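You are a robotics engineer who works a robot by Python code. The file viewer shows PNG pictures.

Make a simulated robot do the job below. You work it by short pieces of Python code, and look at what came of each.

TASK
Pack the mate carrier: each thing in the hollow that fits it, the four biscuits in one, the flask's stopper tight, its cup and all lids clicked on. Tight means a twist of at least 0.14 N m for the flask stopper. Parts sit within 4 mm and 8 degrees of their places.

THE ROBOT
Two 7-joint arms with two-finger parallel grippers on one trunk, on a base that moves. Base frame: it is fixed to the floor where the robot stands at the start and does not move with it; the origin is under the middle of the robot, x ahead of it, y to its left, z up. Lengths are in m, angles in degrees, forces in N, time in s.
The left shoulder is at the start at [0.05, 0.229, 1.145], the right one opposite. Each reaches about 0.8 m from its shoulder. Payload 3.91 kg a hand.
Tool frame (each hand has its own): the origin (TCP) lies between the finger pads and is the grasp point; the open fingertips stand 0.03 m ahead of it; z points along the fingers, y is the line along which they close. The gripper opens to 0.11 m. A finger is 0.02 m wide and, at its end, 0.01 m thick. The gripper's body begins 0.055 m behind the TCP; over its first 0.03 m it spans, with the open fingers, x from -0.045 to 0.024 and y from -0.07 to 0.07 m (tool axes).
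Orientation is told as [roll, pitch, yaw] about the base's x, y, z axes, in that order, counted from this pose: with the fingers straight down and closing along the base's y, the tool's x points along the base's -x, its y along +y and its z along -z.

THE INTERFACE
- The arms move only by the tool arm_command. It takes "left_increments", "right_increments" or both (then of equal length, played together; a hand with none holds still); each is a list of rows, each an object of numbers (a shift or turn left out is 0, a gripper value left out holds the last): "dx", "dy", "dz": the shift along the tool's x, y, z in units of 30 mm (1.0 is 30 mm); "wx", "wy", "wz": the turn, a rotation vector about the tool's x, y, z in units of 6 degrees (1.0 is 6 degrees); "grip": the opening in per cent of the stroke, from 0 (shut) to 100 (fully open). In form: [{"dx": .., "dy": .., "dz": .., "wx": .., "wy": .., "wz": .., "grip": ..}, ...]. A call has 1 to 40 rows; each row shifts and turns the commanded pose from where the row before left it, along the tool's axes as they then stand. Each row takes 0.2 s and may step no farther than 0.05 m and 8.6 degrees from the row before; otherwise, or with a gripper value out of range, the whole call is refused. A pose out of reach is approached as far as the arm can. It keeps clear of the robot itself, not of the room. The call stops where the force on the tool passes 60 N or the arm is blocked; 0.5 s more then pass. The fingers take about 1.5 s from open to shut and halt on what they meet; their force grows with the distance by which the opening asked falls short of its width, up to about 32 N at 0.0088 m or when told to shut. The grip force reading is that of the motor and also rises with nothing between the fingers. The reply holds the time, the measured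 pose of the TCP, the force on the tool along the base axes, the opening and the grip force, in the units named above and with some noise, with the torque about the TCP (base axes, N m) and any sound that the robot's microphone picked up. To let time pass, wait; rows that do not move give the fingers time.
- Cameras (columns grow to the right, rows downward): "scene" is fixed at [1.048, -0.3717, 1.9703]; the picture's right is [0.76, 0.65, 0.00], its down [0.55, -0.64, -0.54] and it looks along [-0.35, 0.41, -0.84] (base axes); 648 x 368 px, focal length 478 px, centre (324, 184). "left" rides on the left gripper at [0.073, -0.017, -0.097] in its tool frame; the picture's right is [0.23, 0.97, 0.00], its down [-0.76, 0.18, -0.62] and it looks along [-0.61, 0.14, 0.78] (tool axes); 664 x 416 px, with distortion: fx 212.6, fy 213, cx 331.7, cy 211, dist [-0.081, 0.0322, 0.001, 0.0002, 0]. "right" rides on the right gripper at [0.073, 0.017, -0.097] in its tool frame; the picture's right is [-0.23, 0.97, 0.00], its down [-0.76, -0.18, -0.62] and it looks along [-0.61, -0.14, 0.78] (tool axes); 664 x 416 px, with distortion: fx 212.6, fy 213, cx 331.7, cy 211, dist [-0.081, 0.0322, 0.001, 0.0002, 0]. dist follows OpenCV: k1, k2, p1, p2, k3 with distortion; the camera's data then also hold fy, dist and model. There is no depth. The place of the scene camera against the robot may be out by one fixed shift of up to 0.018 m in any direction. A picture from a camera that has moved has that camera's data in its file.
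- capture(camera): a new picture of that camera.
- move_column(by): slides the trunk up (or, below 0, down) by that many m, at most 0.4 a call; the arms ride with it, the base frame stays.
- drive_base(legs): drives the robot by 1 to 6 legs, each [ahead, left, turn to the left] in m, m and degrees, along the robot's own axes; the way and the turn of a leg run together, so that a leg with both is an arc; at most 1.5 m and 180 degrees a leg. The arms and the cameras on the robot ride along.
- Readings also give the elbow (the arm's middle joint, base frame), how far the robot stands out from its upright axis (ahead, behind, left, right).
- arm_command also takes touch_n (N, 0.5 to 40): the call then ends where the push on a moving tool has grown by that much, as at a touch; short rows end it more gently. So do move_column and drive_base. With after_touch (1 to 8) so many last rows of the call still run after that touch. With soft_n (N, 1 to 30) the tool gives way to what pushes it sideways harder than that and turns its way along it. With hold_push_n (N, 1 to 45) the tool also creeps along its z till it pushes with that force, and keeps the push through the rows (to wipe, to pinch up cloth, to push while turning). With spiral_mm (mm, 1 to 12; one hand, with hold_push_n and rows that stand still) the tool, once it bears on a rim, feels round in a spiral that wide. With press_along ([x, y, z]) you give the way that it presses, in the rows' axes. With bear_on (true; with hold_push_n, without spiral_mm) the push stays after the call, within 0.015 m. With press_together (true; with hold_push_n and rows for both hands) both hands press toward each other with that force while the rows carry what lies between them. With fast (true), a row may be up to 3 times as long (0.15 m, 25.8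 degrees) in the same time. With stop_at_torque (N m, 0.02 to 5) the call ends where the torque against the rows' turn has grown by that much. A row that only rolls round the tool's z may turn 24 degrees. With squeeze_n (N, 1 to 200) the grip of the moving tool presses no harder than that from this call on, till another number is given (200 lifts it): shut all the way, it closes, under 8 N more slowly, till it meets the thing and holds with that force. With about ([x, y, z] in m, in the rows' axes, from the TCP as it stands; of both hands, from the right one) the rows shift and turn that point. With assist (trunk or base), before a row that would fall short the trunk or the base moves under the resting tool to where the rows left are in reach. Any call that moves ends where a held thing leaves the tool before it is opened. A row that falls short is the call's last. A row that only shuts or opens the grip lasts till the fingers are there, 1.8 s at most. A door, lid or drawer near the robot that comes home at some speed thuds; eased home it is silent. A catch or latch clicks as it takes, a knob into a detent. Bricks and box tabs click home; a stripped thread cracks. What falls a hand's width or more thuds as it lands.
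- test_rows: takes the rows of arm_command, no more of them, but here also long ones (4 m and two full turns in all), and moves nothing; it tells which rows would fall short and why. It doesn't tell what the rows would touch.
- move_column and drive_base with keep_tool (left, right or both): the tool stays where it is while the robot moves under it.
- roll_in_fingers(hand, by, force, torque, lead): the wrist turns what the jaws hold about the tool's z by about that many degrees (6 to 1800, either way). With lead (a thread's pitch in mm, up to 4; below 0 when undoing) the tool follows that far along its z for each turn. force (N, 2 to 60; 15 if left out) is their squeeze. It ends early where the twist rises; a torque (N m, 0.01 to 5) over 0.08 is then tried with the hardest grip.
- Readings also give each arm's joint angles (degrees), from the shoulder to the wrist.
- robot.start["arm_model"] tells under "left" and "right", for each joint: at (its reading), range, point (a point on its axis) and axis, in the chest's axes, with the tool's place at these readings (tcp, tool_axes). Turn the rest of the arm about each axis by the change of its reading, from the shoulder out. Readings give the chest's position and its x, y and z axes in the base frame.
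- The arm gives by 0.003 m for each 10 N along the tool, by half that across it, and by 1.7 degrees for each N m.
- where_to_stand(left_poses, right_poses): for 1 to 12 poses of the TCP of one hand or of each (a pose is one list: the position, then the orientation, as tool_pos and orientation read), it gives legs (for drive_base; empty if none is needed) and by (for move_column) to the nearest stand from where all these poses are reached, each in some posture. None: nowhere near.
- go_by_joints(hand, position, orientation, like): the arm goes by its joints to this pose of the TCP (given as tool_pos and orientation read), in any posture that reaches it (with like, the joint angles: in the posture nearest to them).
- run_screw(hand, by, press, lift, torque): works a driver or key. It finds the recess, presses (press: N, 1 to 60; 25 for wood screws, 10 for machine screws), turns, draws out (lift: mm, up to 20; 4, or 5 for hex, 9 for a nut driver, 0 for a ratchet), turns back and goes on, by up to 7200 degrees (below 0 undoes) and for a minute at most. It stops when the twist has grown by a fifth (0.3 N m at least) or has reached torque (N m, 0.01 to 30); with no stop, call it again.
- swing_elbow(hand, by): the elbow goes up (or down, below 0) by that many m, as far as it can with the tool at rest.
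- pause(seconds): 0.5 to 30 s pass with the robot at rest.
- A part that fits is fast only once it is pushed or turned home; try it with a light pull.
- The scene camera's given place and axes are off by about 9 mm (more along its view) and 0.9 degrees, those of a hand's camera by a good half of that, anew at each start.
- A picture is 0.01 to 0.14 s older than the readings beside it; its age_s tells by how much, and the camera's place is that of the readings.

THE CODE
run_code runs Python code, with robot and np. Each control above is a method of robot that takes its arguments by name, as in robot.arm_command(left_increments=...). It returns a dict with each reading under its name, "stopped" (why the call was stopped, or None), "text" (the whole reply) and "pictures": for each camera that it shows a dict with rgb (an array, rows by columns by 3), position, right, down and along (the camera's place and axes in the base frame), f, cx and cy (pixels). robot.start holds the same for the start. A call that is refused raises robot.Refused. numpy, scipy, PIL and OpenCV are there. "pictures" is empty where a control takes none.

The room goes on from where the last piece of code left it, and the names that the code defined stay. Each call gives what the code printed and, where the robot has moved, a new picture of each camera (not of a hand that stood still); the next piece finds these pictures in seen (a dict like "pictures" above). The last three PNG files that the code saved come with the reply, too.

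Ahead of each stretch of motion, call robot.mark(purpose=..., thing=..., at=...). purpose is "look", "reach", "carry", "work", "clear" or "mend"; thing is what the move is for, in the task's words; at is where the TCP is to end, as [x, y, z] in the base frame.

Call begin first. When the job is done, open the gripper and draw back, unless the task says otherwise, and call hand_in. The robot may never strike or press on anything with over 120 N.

Request:
begin()

```text
The code runs in /workdir/runs/start0.
clock: 0.0
left_tool_pos: [0.4067, 0.4101, 1.1288]
left_orientation: [0.1, 0.0, 0.0]
left_contact_force: [-0.1, -0.2, -0.4]
left_torque: [0.0, 0.01, 0.0]
left_opening: 0.1097
left_grip_force: 0.0
left_joint angles: [-14.4, 124.7, 19.6, 96.5, 123.4, -88.3, 16.4]
left_elbow: [0.1133, 0.479, 1.3185]
right_tool_pos: [0.3505, -0.0379, 1.1446]
right_orientation: [0.0, 0.0, 0.0]
right_contact_force: [-0.5, 0.1, -0.3]
right_torque: [0.0, 0.02, -0.02]
right_opening: 0.1103
right_grip_force: 0.1
right_joint angles: [104.4, 20.0, -69.7, 104.9, -69.3, 110.0, -89.0]
right_elbow: [0.3387, -0.3182, 1.2279]
trunk travel left (down, up): [-0.365, 0.138]
robot x, y, heading: [0.0013, -0.001, -0.2]
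stands out: [0.451, 0.295, 0.55, 0.379]
chest position: [0.0002, 0.0008, 1.1448]
chest axes: [[1.0, 0.0, 0.0], [0.0, 1.0, 0.0], [0.0, 0.0, 1.0]]
at 0 s; pictures: scene, right, left
```

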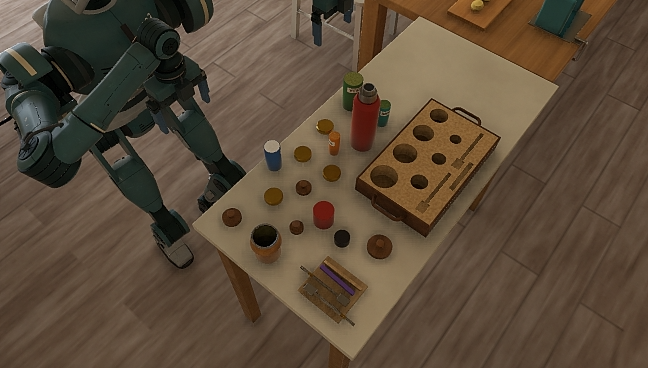

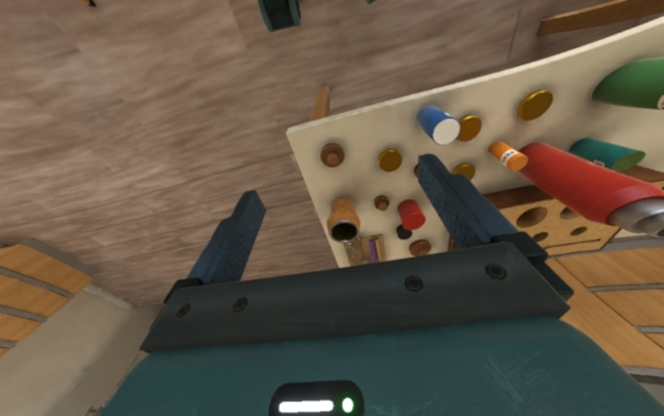

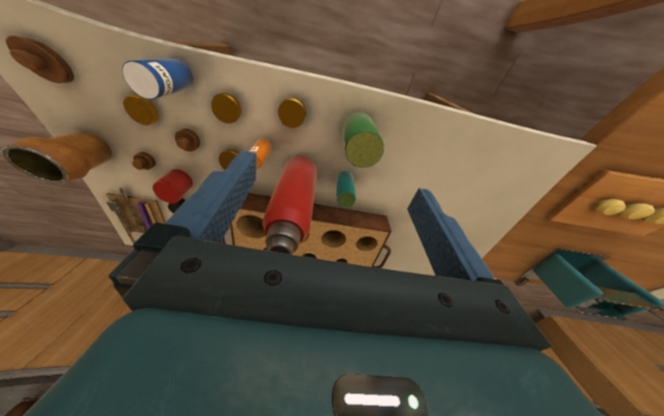

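```python
from PIL import Image
import cv2
print(robot.start.keys())
for k,p in robot.start['pictures'].items():
    print(k,{a:(b if a!='rgb' else b.shape) for a,b in p.items()})
print(robot.start['arm_model'])
def crop(p,box,s,name):
    im=Image.fromarray(p['rgb'] if isinstance(p,dict) else p).crop(box)
    im=im.resize((int(im.width*s),int(im.height*s)),Image.BICUBIC); im.save(name)
P0=robot.start['pictures']
crop(P0['scene'],(180,60,520,350),4,'a.png')
crop(P0['right'],(280,30,664,290),3.5,'b.png')
crop(P0['left'],(0,0,420,290),3.5,'c.png')
```

```text
dict_keys(['stopped', 'text', 'clock', 'left_tool_pos', 'left_orientation', 'left_contact_force', 'left_torque', 'left_opening', 'left_grip_force', 'left_joint angles', 'left_elbow', 'right_tool_pos', 'right_orientation', 'right_contact_force', 'right_torque', 'right_opening', 'right_grip_force', 'right_joint angles', 'right_elbow', 'trunk travel left (down, up)', 'robot x, y, heading', 'stands out', 'chest position', 'chest axes', 'pictures', 'arm_model'])
scene {'position': array([ 1.048 , -0.3717,  1.9703]), 'right': array([0.7567, 0.6537, 0.    ]), 'down': array([ 0.5497, -0.6363, -0.5413]), 'along': array([-0.3539,  0.4096, -0.8408]), 'f': 477.8, 'cx': 324.0, 'cy': 184.0, 'age_s': 0.095, 'rgb': (368, 648, 3)}
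right {'position': array([ 0.2769, -0.021 ,  1.2412]), 'right': array([0.2279, 0.9736, 0.001 ]), 'down': array([ 0.7618, -0.179 ,  0.6226]), 'along': array([ 0.6064, -0.1412, -0.7825]), 'f': 212.6, 'cx': 331.7, 'cy': 211.0, 'fy': 213.0, 'dist': array([-0.081 ,  0.0322,  0.001 ,  0.0002,  0.    ]), 'model': 'radial', 'age_s': 0.038, 'rgb': (416, 664, 3)}
left {'position': array([0.3325, 0.3935, 1.2258]), 'right': array([-2.278e-01,  9.737e-01, -4.000e-04]), 'down': array([0.7605, 0.1782, 0.6244]), 'along': array([ 0.6081,  0.142 , -0.7811]), 'f': 212.6, 'cx': 331.7, 'cy': 211.0, 'fy': 213.0, 'dist': array([-0.081 ,  0.0322,  0.001 ,  0.0002,  0.    ]), 'model': 'radial', 'age_s': 0.03, 'rgb': (416, 664, 3)}
{'left': {'at': [-14.38, 124.65, 19.58, 96.49, 123.45, -88.3, 16.44], 'range': [[-66.0, 170.0], [-23.0, 147.0], [-147.0, 147.0], [2.0, 144.0], [-164.0, 164.0], [-115.0, 115.0], [-172.0, 172.0]], 'point': [[0.05, 0.1646, 0.0], [0.05, 0.229, 0.0], [0.0631, 0.3055, 0.0512], [0.1134, 0.4802, 0.1714], [0.2105, 0.469, 0.1796], [0.4061, 0.4114, 0.1736], [0.4061, 0.4114, 0.1186]], 'axis': [[0.0, -1.0, 0.0], [0.9687, 0.0, -0.2484], [-0.1413, -0.8226, -0.5508], [0.1322, 0.5357, -0.834], [-0.9589, 0.2823, 0.0294], [-0.2824, -0.9593, -0.0001], [-0.0003, 0.0, 1.0]], 'slides': [False, False, False, False, False, False, False], 'tcp': [0.4061, 0.4114, -0.0164], 'tool_axes': [[-1.0, -0.0007, -0.0003], [-0.0007, 1.0, 0.0], [0.0003, 0.0, -1.0]]}, 'right': {'at': [104.4, 20.02, -69.68, 104.89, -69.28, 109.96, -88.95], 'range': [[-66.0, 170.0], [-23.0, 147.0], [-147.0, 147.0], [2.0, 144.0], [-164.0, 164.0], [-115.0, 115.0], [-172.0, 172.0]], 'point': [[0.05, -0.1646, 0.0], [0.05, -0.229, 0.0], [0.1346, -0.2608, 0.0217], [0.3366, -0.3175, 0.0808], [0.3537, -0.2294, 0.1203], [0.3503, -0.0377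, 0.1901], [0.3503, -0.0377, 0.1351]], 'axis': [[0.0, -1.0, 0.0], [0.2487, 0.0, -0.9686], [0.9101, -0.3423, 0.2336], [-0.3483, -0.3263, 0.8787], [-0.0169, 0.9395, 0.3422], [-0.9998, -0.0179, -0.0003], [0.0002, 0.0009, -1.0]], 'slides': [False, False, False, False, False, False, False], 'tcp': [0.3503, -0.0376, 0.0001], 'tool_axes': [[-1.0, 0.0004, -0.0002], [0.0004, 1.0, 0.0009], [0.0002, 0.0009, -1.0]]}}
at 0 s; pictures: a.png, b.png, c.png
```

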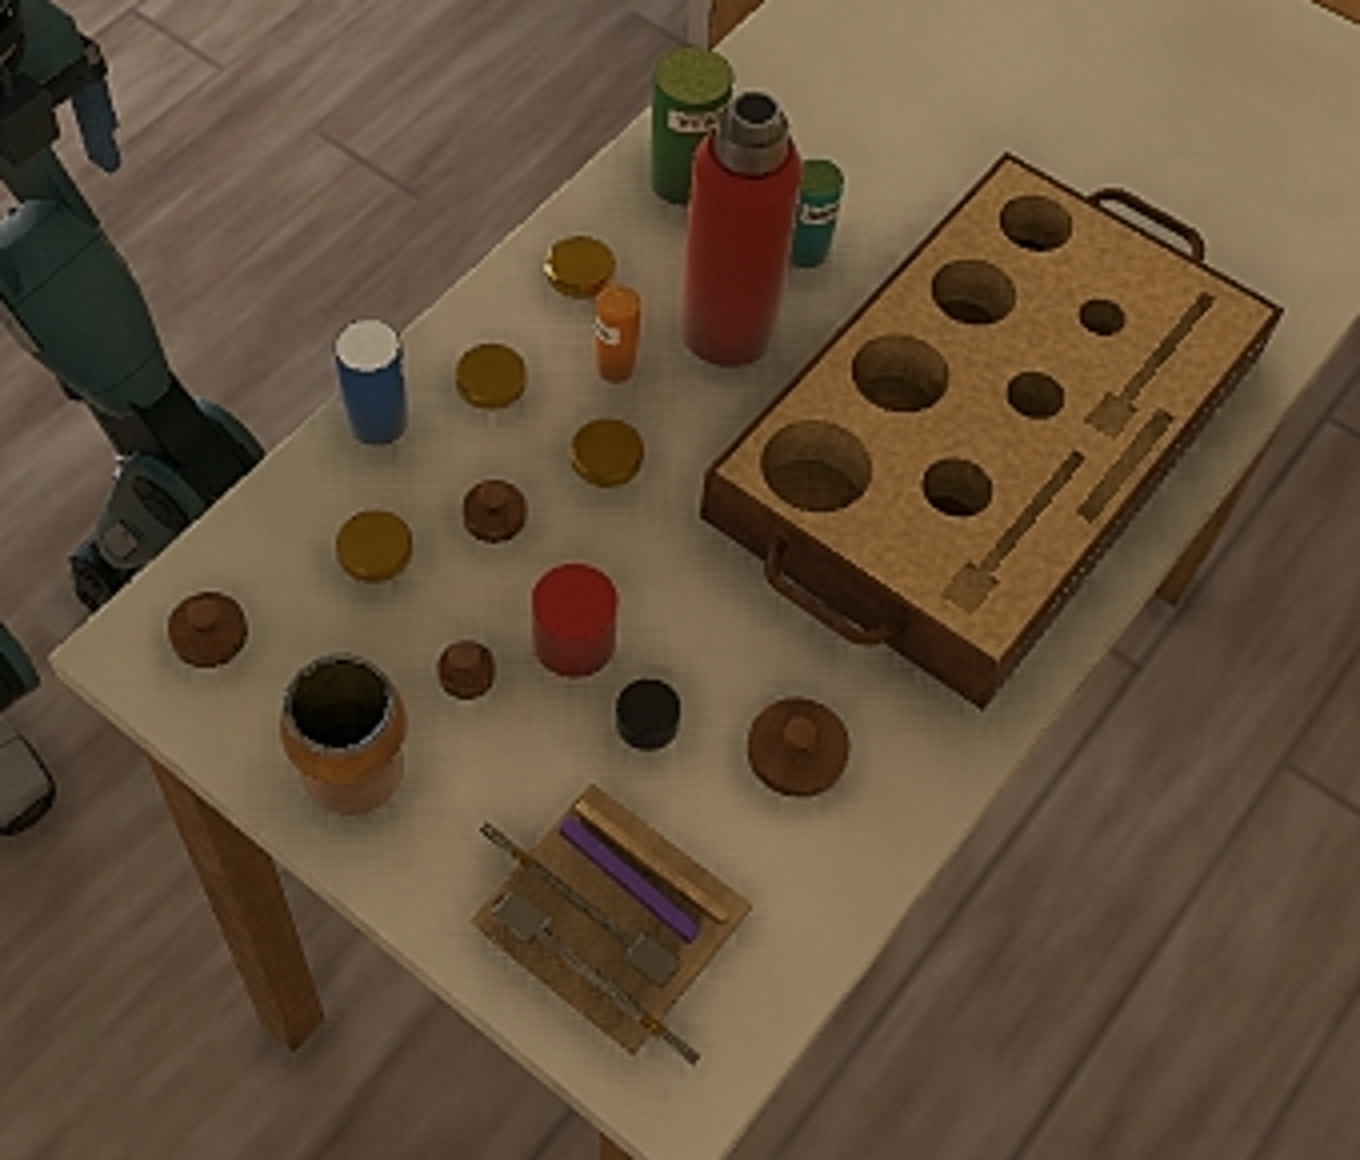

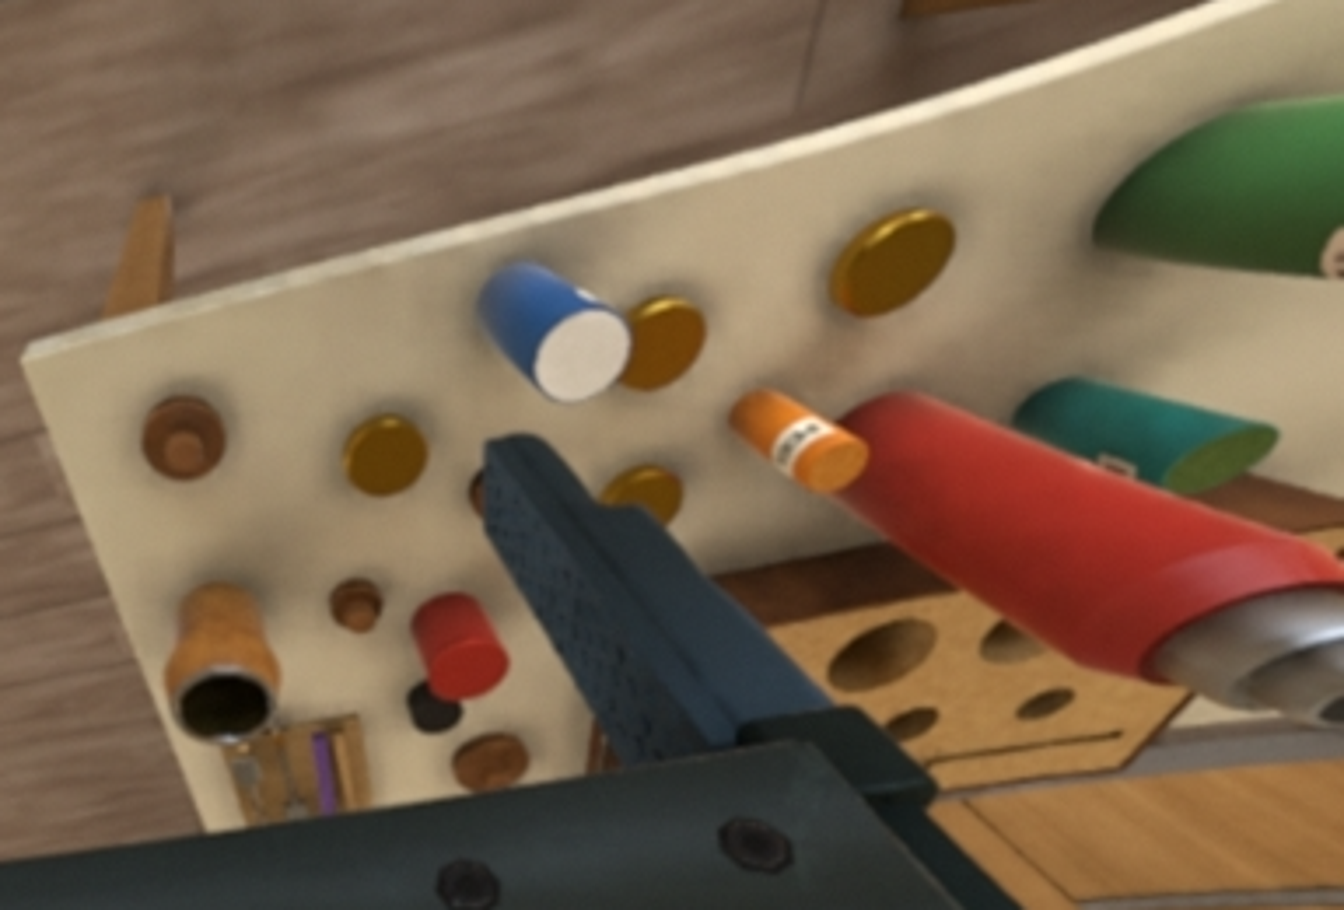

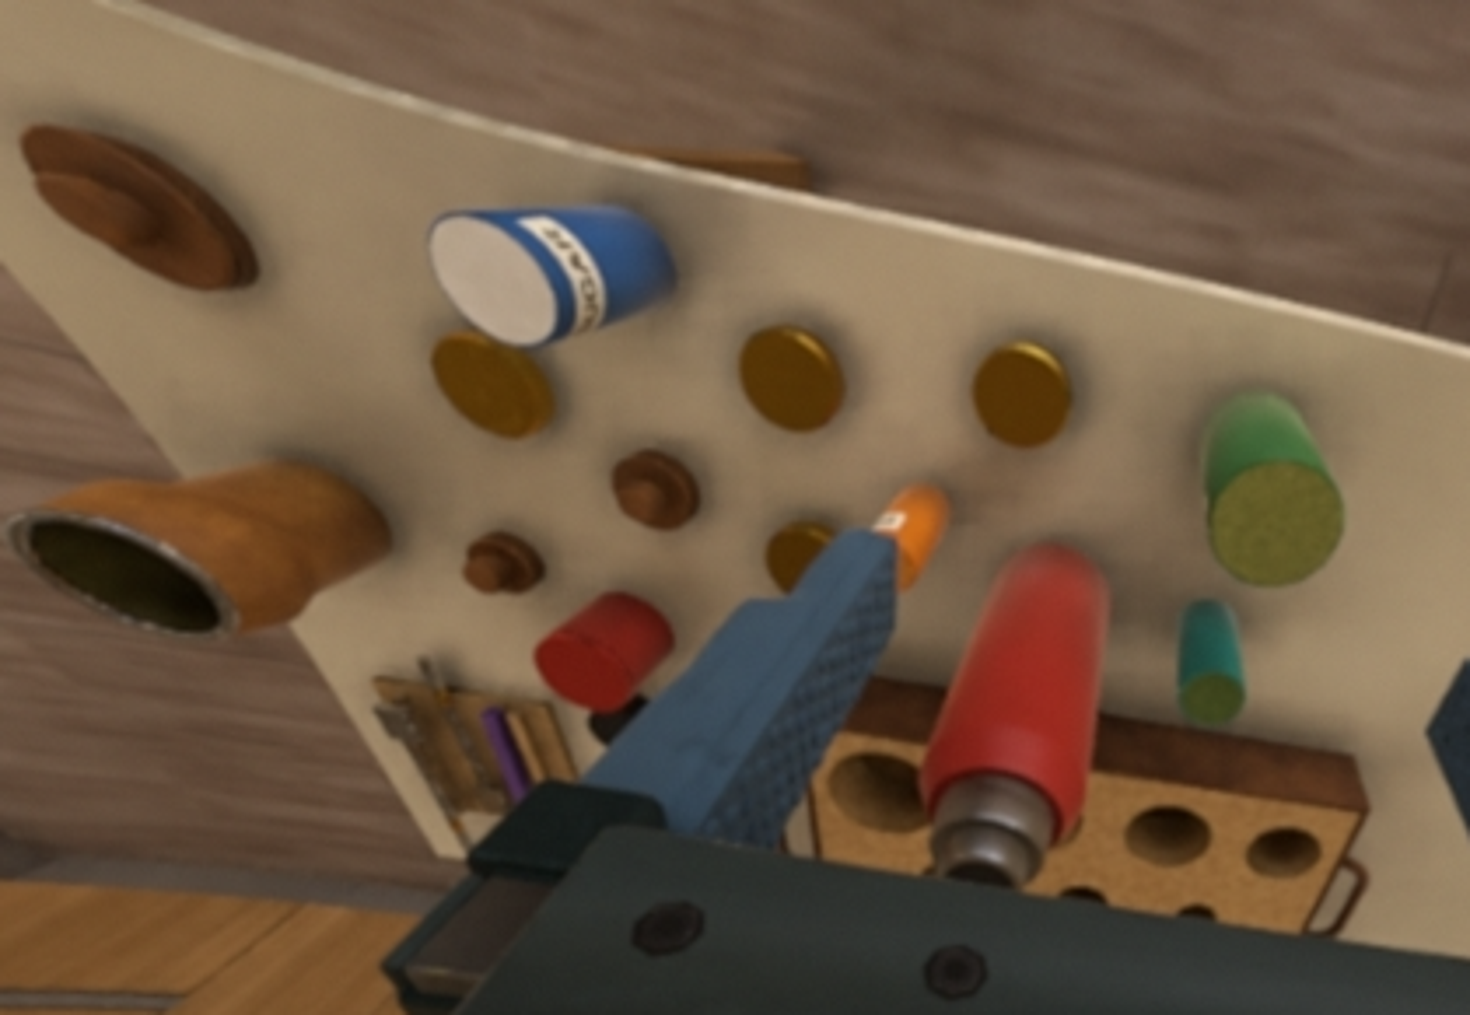

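```python
def cap(cam,n=8):
    ims=[];
    for i in range(n):
        r=robot.capture(camera=cam); p=r['pictures'][cam]; ims.append(p['rgb'].astype(np.float32))
    q=dict(p); q['rgb']=np.clip(np.mean(ims,0),0,255).astype(np.uint8); q['fl']=np.mean(ims,0); q['r']=r
    return q
S0=cap('scene',16); R0=cap('right',8); L0=cap('left',8)
print(S0['r']['text'])
def crop(p,box,s,name,gain=1.0):
    a=p['rgb'] if isinstance(p,dict) else p
    a=np.clip(a.astype(float)*gain,0,255).astype(np.uint8)
    im=Image.fromarray(a).crop(box)
    im=im.resize((int(im.width*s),int(im.height*s)),Image.LANCZOS); im.save(name)
crop(S0,(290,245,380,335),12,'a.png',1.5)
crop(S0,(345,90,510,245),8,'b.png',1.4)
crop(S0,(210,60,400,270),6,'c.png',1.4)
```

```text
taken
at 0 s; pictures: a.png, b.png, c.png
```

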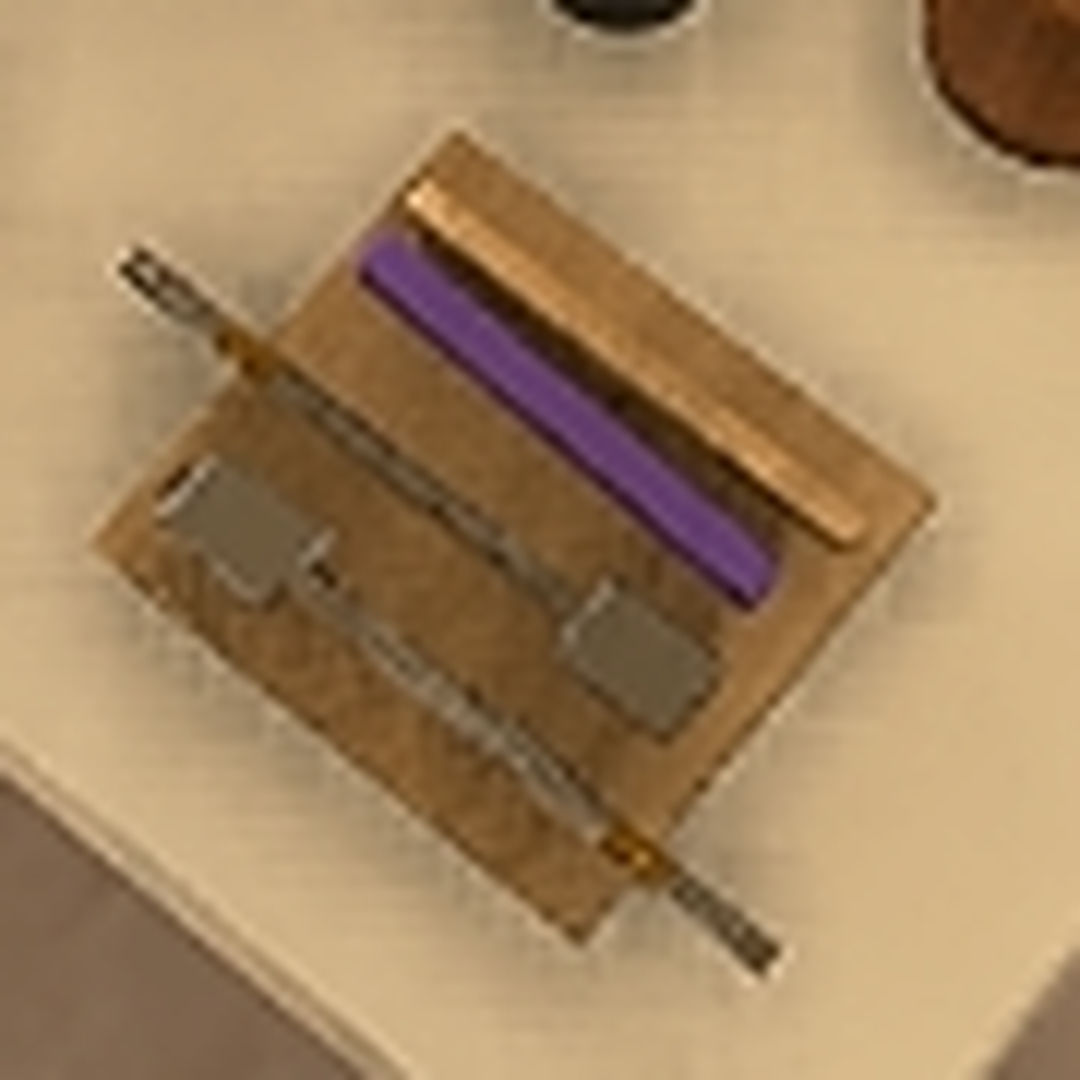

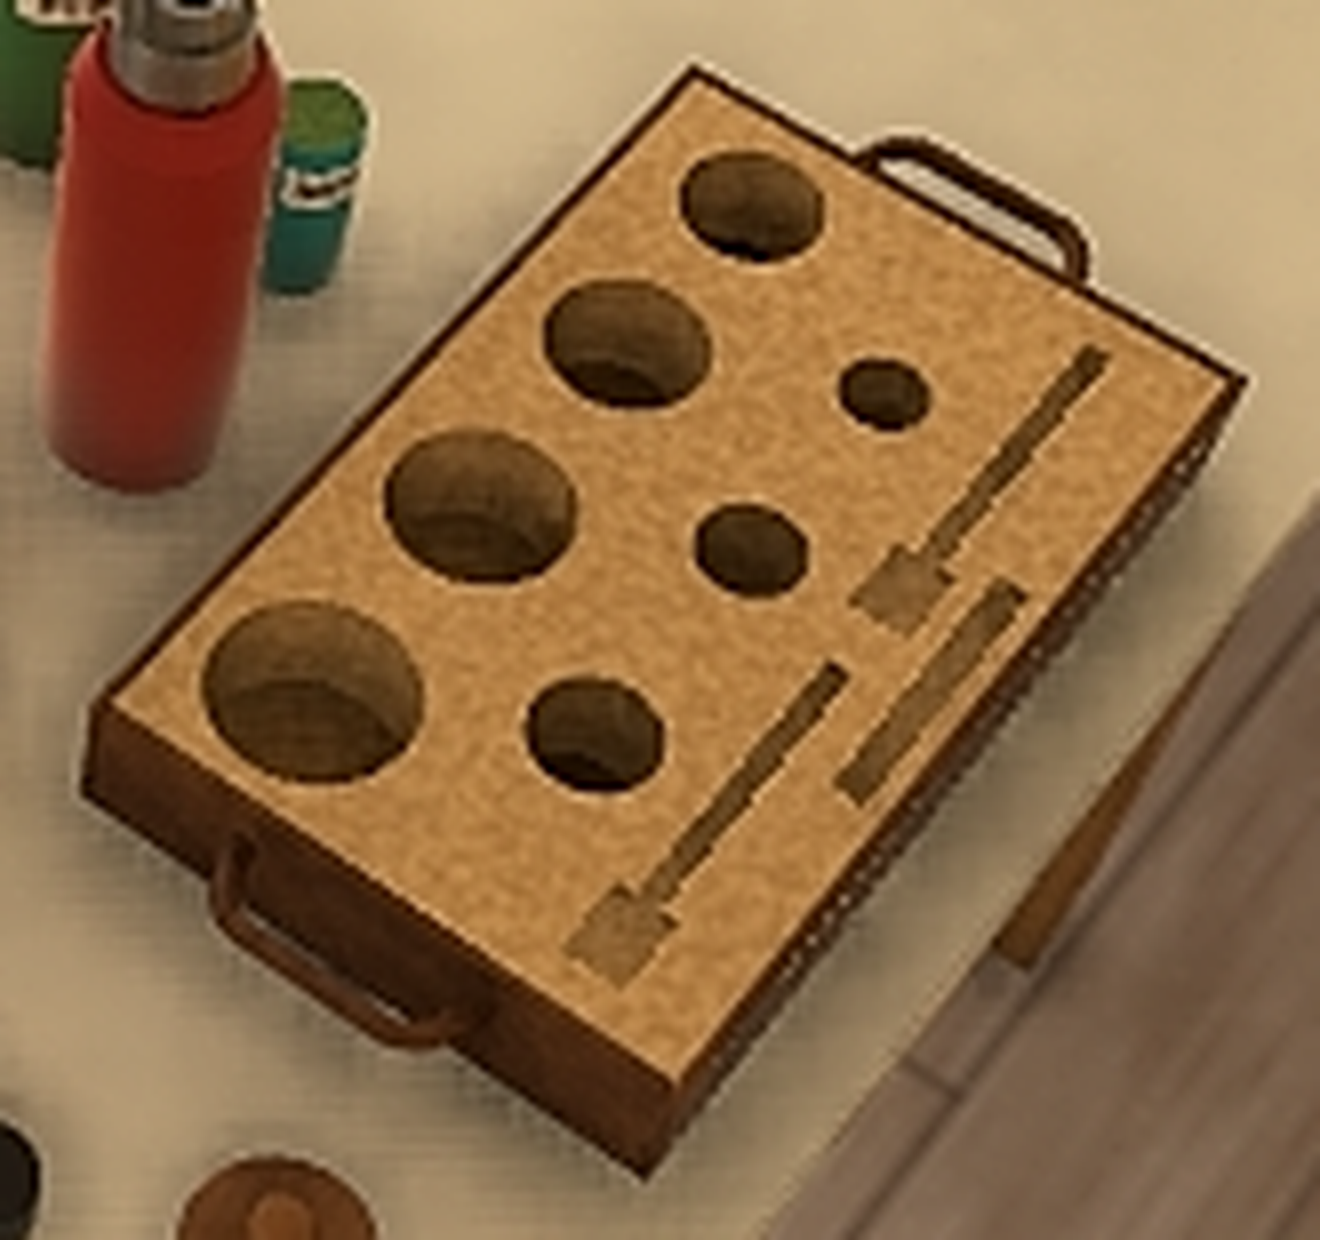

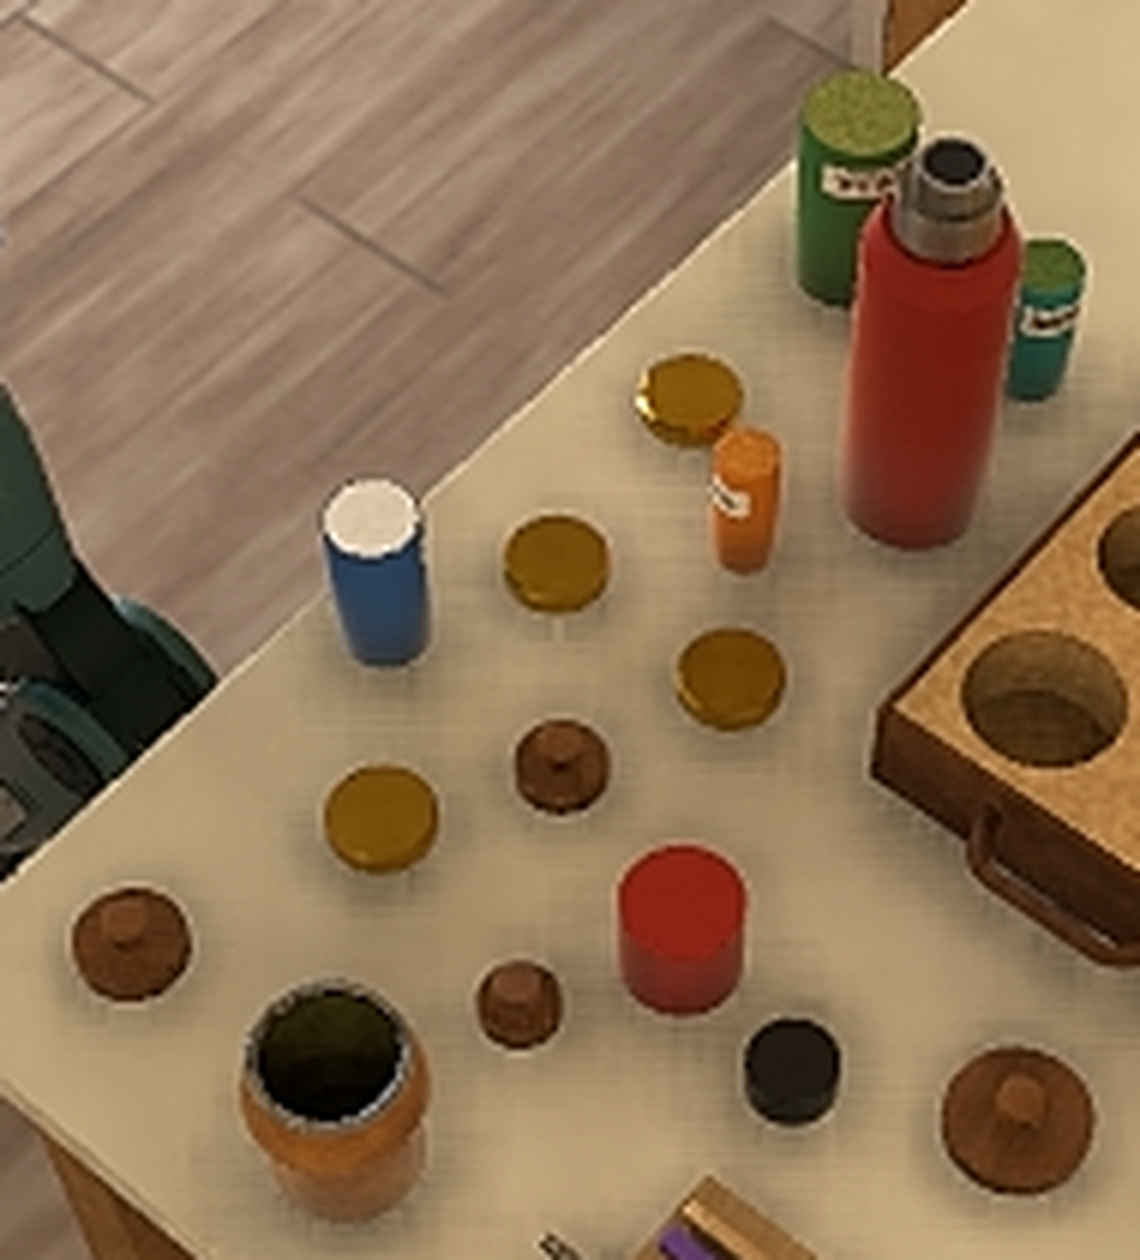

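```python
from scipy.spatial.transform import Rotation as Rot
from scipy.optimize import least_squares
np.set_printoptions(precision=4,suppress=True,linewidth=160)
def camR(p):
    R=np.array([p['right'],p['down'],p['along']],float); U,_,V=np.linalg.svd(R); return U@V
def proj(p,X):
    X=np.atleast_2d(np.array(X,float)); c=(X-p['position'])@camR(p).T
    x=c[:,0]/c[:,2]; y=c[:,1]/c[:,2]
    if 'dist' in p:
        k1,k2,p1,p2,k3=p['dist']; r2=x*x+y*y; f=1+k1*r2+k2*r2*r2+k3*r2**3
        x,y=x*f+2*p1*x*y+p2*(r2+2*x*x), y*f+p1*(r2+2*y*y)+2*p2*x*y
    return np.stack([p['f']*x+p['cx'],p.get('fy',p['f'])*y+p['cy']],1)
def ray(p,uv):
    xd=(uv[0]-p['cx'])/p['f']; yd=(uv[1]-p['cy'])/p.get('fy',p['f']); x,y=xd,yd
    if 'dist' in p:
        k1,k2,p1,p2,k3=p['dist']
        for i in range(60):
            r2=x*x+y*y; f=1+k1*r2+k2*r2*r2
            x=0.5*x+0.5*(xd-2*p1*x*y-p2*(r2+2*x*x))/f; y=0.5*y+0.5*(yd-p1*(r2+2*y*y)-2*p2*x*y)/f
    d=camR(p).T@np.array([x,y,1.]); return d/np.linalg.norm(d)
def onz(p,uv,z):
    d=ray(p,uv); return p['position']+d*(z-p['position'][2])/d[2]
def tri(obs):
    A=np.zeros((3,3));b=np.zeros(3)
    for p,uv in obs:
        d=ray(p,uv); M=np.eye(3)-np.outer(d,d); A+=M; b+=M@p['position']
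    X=np.linalg.solve(A,b)
    return X,[ (proj(p,X)[0]-uv).round(1).tolist() for p,uv in obs]
def un(box,s): return lambda x,y:np.array([box[0]+(x+.5)/s-.5,box[1]+(y+.5)/s-.5])
us=un((210,60),6); ur=un((280,30),3.5); ul=un((0,0),3.5); ub=un((345,90),8); ua=un((180,60),4)
F={'B1':[(S0,us(690,396)),(R0,ur(897,268)),(L0,ul(1021,400))],
'B2':[(S0,us(557,561)),(L0,ul(790,382))],
'B4':[(S0,us(381,815)),(R0,ur(387,458)),(L0,ul(488,388))],
'sugar':[(S0,us(371,517)),(R0,ur(583,355)),(L0,ul(493,280))],
'yerba':[(S0,us(862,113)),(L0,ul(1276,524))],
'mint':[(S0,us(1050,266)),(R0,ur(1222,459)),(L0,ul(1213,698))],
'peel':[(S0,us(748,453)),(R0,ur(837,463))],
'cup':[(S0,us(682,902)),(R0,ur(470,668)),(L0,ul(583,672))],
'gourd':[(S0,us(330,1055)),(R0,ur(225,704)),(L0,ul(122,572))],
'corner':[(S0,ua(50,655)),(R0,ur(22,355))],
'h1':[(S0,ub(313,692)),(R0,ur(881,654)),(L0,ul(882,793))],
'h3':[(S0,ub(628,344)),(L0,ul(1167,836))],
'h4':[(S0,ub(752,207)),(L0,ul(1282,852))],
'c':[(S0,ub(693,63)),(L0,ul(1368,808))],
'lidknob':[(S0,us(122,915)),(R0,ur(183,455))],
}
for k,o in F.items(): print(k,*tri(o))
```

```text
B1 [0.4394 0.3404 0.8306] [[1.0, 2.8], [8.3, -2.6], [-2.8, -2.5]]
B2 [0.4539 0.2269 0.8321] [[1.9, 0.0], [-2.3, -2.9]]
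B4 [0.4921 0.0625 0.8258] [[2.0, 2.0], [3.1, -1.5], [-6.5, -3.5]]
sugar [0.4175 0.1422 0.9058] [[1.8, 3.2], [6.2, -3.0], [-8.8, -5.0]]
yerba [0.4367 0.4659 0.9436] [[-0.7, 0.4], [1.1, 1.3]]
mint [0.5538 0.4731 0.8978] [[-0.7, 3.3], [12.4, -1.4], [-0.1, 0.1]]
peel [0.513  0.287  0.8957] [[-1.2, 2.8], [6.2, -0.2]]
cup [0.6402 0.1013 0.8649] [[1.0, 1.7], [2.9, -0.8], [-3.4, -1.2]]
gourd [ 0.5932 -0.064   0.9064] [[1.6, 1.2], [1.6, -1.2], [-8.6, -1.8]]
corner [ 0.3828 -0.1403  0.8282] [[1.5, -0.4], [-2.1, -0.5]]
h1 [0.674  0.3094 0.8876] [[-1.0, -11.2], [-21.6, 4.7], [7.0, 0.2]]
h3 [0.6888 0.4828 0.8749] [[-1.0, 0.8], [1.1, 1.1]]
h4 [0.6872 0.5655 0.875 ] [[-1.3, 1.3], [1.6, 1.5]]
c [0.6315 0.6064 0.8791] [[-1.5, 1.6], [2.1, 1.9]]
lidknob [ 0.4492 -0.0612  0.8595] [[0.2, -0.1], [-0.3, -0.1]]
at 0 s; pictures: none, as the robot has not moved
```

```python
# camera correction: 6 params in camera frame (t, rotvec)
CC={'scene':np.zeros(6),'left':np.zeros(6),'right':np.zeros(6)}
S0['cam']='scene';R0['cam']='right';L0['cam']='left'
def cor(p,c=None):
    if c is None: c=CC[p['cam']]
    R=camR(p); q=dict(p); q['position']=p['position']+R.T@c[:3]
    R2=Rot.from_rotvec(c[3:]).as_matrix().T@R
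    q['right'],q['down'],q['along']=R2
    return q
F['h1']=[(S0,ub(313,692)),(L0,ul(882,793))]
F['h2']=[(S0,ub(481,506)),(R0,ur(881,654))]
print(tri(F['h2']))
F['h1b']=[(S0,ub(313,692)),(R0,ur(881,654))]
print(tri(F['h1b']), tri(F['h1']))
crop(R0,(440,130,664,280),6,'a.png',1.2)
crop(L0,(200,130,420,280),6,'b.png',1.2)
crop(S0,(0,0,400,300),3.5,'c.png',1.5)
```

```text
(array([0.6934, 0.3855, 0.8701]), [[-1.1, 2.7], [4.6, 0.4]])
(array([0.6784, 0.3294, 0.8693]), [[3.9, -11.0], [-18.4, -0.4]]) (array([0.6933, 0.2901, 0.8722]), [[-0.2, 0.1], [0.2, 0.2]])
at 0 s; pictures: a.png, b.png, c.png
```

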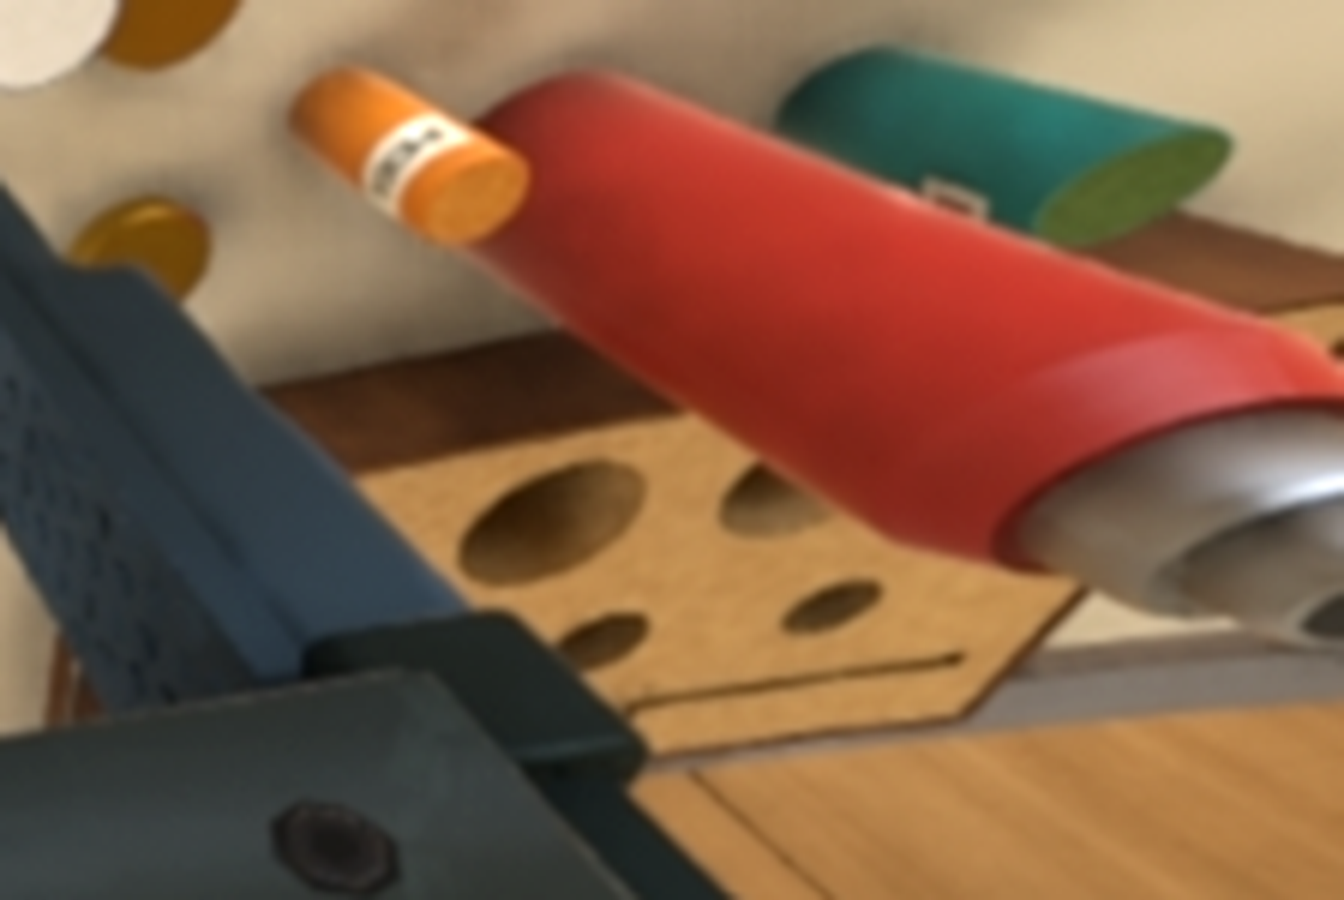

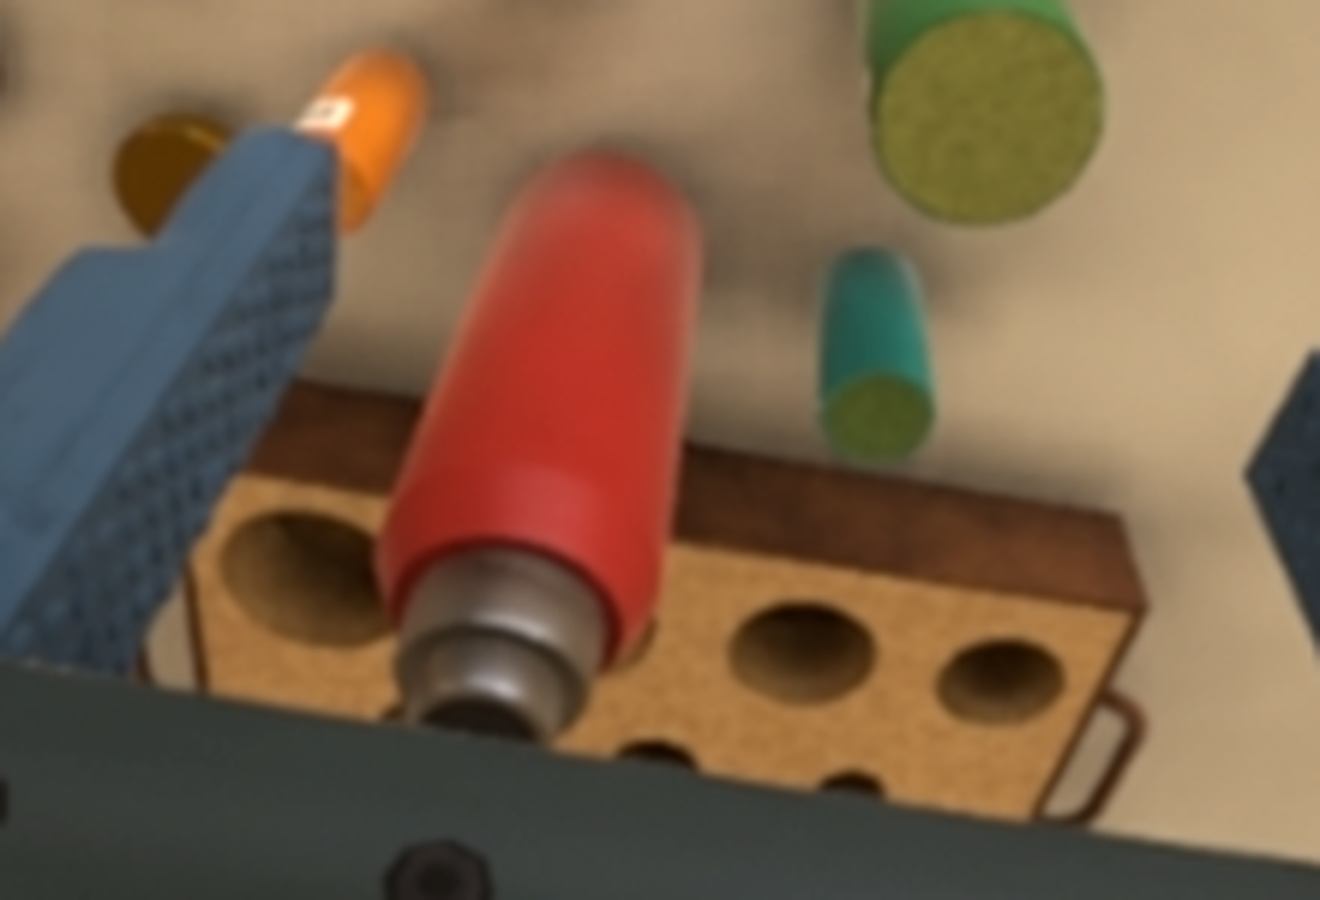

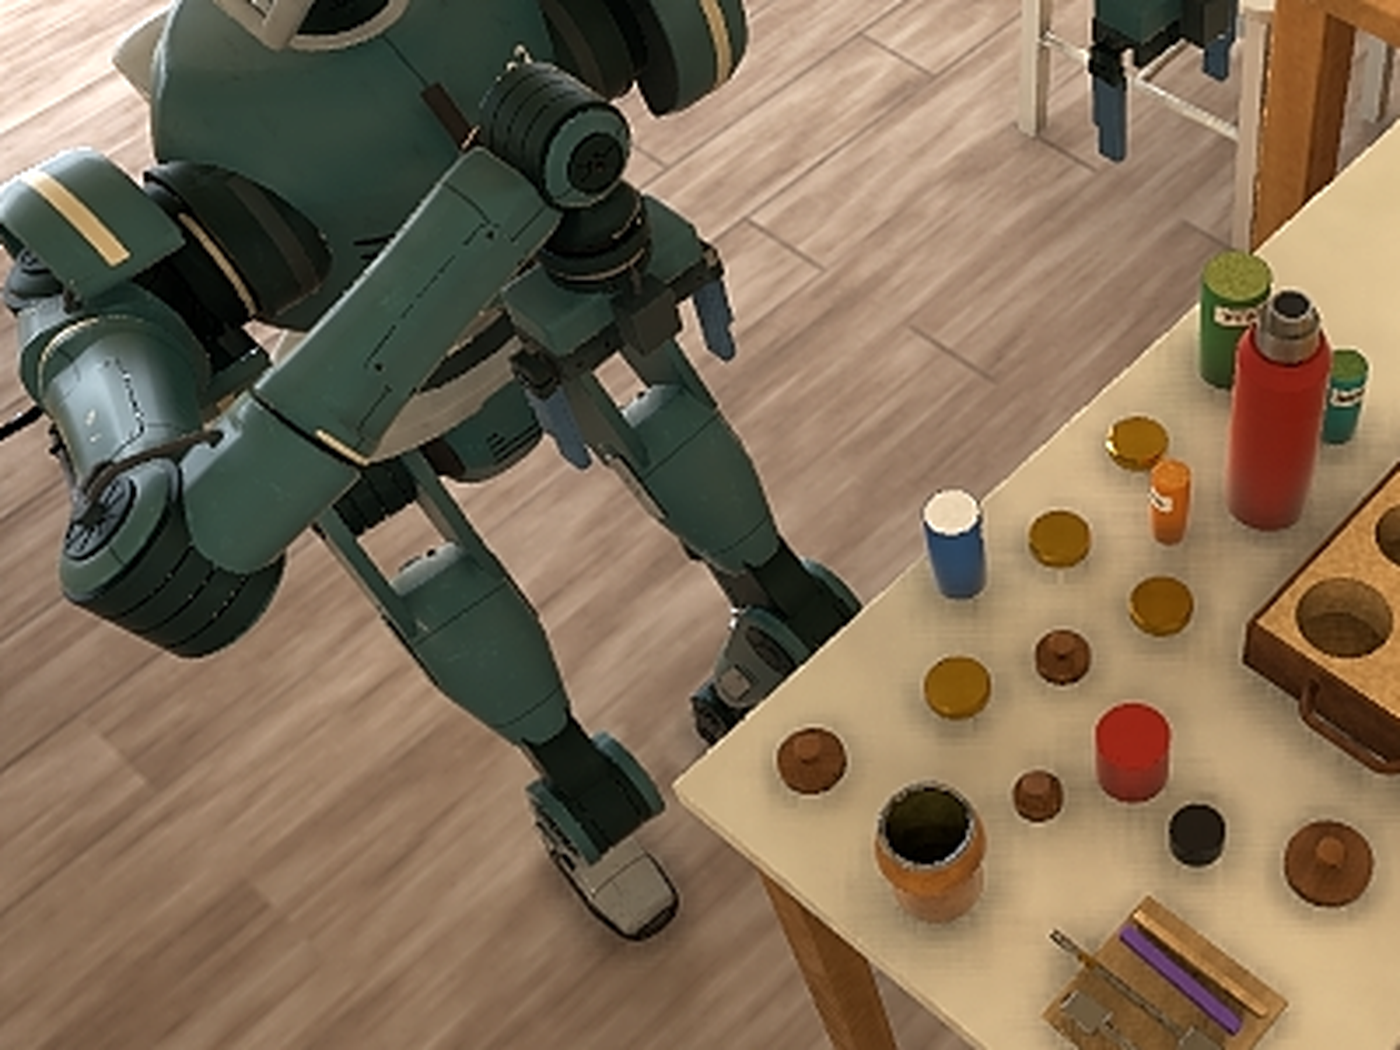

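```python
F.pop('h1b')
ur2=un((440,130),6); ul2=un((200,130),6)
F['h7']=[(S0,ub(884,394)),(R0,ur2(832,606))]
F['h6']=[(S0,ub(751,550)),(R0,ur2(601,643))]
F['c2']=[(S0,ub(1250,380)),(R0,ur2(966,715))]
F['flask']=[(S0,us(952,160)),(L0,ul2(478,740))]
names=[k for k in F if k!='flask']
X0=np.array([tri(F[k])[0] for k in names])
PRI={'scene':np.array([.012,.012,.016,.012,.012,.012]),'left':np.array([.003,.003,.004,.006,.006,.006]),'right':np.array([.003,.003,.004,.006,.006,.006])}
def res(v):
    C=dict(zip(CC,v[:18].reshape(3,6))); X=v[18:].reshape(-1,3); r=[]
    Q={c:cor(p,C[c]) for c,p in zip(['scene','left','right'],[S0,L0,R0])}
    for k,x in zip(names,X):
        for p,uv in F[k]: r+=list((proj(Q[p['cam']],x)[0]-uv)/0.5)
    for c in C: r+=list(C[c]/PRI[c])
    D=dict(zip(names,X))
    for g in (['B1','B2','B4'],['h1','h2','h3','h4','h6','h7']):
        z=np.array([D[k][2] for k in g]); r+=list((z-z.mean())/0.0005)
    return np.array(r)
s=least_squares(res,np.r_[np.zeros(18),X0.ravel()],loss='soft_l1')
for c,v in zip(list(CC),s.x[:18].reshape(3,6)): CC[c]=v; print(c,v[:3]*1000,np.degrees(v[3:]))
for k in F: print(k,*tri([(cor(p),uv) for p,uv in F[k]]))
```

```text
scene [-2.6802  6.86    6.1977] [-0.7054  0.5625 -0.3079]
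left [ 0.1119  1.538  -0.4314] [ 0.211   0.163  -0.1372]
right [-0.2581 -1.1524  0.0015] [-0.088  -0.1237 -0.0059]
B1 [0.4484 0.3431 0.8088] [[0.3, -0.2], [-0.2, -0.2], [-0.3, -0.1]]
B2 [0.466  0.2207 0.807 ] [[0.1, 0.0], [-0.1, -0.1]]
B4 [0.5031 0.0579 0.8082] [[0.2, 0.0], [0.0, 0.2], [-0.3, -0.5]]
sugar [0.4262 0.1392 0.89  ] [[-0.0, 0.1], [0.3, -0.1], [-0.1, 0.1]]
yerba [0.4472 0.4733 0.9104] [[-0.1, 0.0], [0.1, 0.1]]
mint [0.5655 0.4792 0.8796] [[-0.1, -0.1], [-0.4, 0.1], [0.1, 0.1]]
peel [0.5254 0.2935 0.8732] [[-0.0, 0.1], [0.2, -0.0]]
cup [0.6543 0.0976 0.8505] [[0.2, -0.0], [-0.0, 0.0], [-0.2, -0.3]]
gourd [ 0.6065 -0.0711  0.8939] [[-0.2, -0.1], [-0.1, -0.1], [0.7, 0.5]]
corner [ 0.3924 -0.1468  0.7959] [[-0.0, 0.0], [0.0, 0.0]]
h1 [0.7111 0.2862 0.8542] [[-0.1, 0.0], [0.1, 0.1]]
h3 [0.7062 0.486  0.8533] [[0.1, -0.0], [-0.1, -0.1]]
h4 [0.7039 0.5721 0.8525] [[0.1, -0.1], [-0.1, -0.1]]
c [0.647  0.6157 0.8542] [[-0.0, 0.0], [0.1, 0.1]]
lidknob [ 0.462  -0.0645  0.8303] [[-0.1, 0.0], [0.1, 0.0]]
h2 [0.7082 0.3905 0.8524] [[-0.0, 0.1], [0.1, 0.0]]
h7 [0.7898 0.5287 0.8529] [[-0.0, 0.0], [0.1, 0.0]]
h6 [0.7919 0.4379 0.8536] [[0.0, -0.1], [-0.1, -0.0]]
c2 [0.8872 0.6247 0.8509] [[-0.0, 0.0], [0.1, 0.0]]
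flask [0.567  0.3757 1.0372] [[0.1, -0.1], [-0.2, -0.2]]
at 0 s; pictures: none, as the robot has not moved
```

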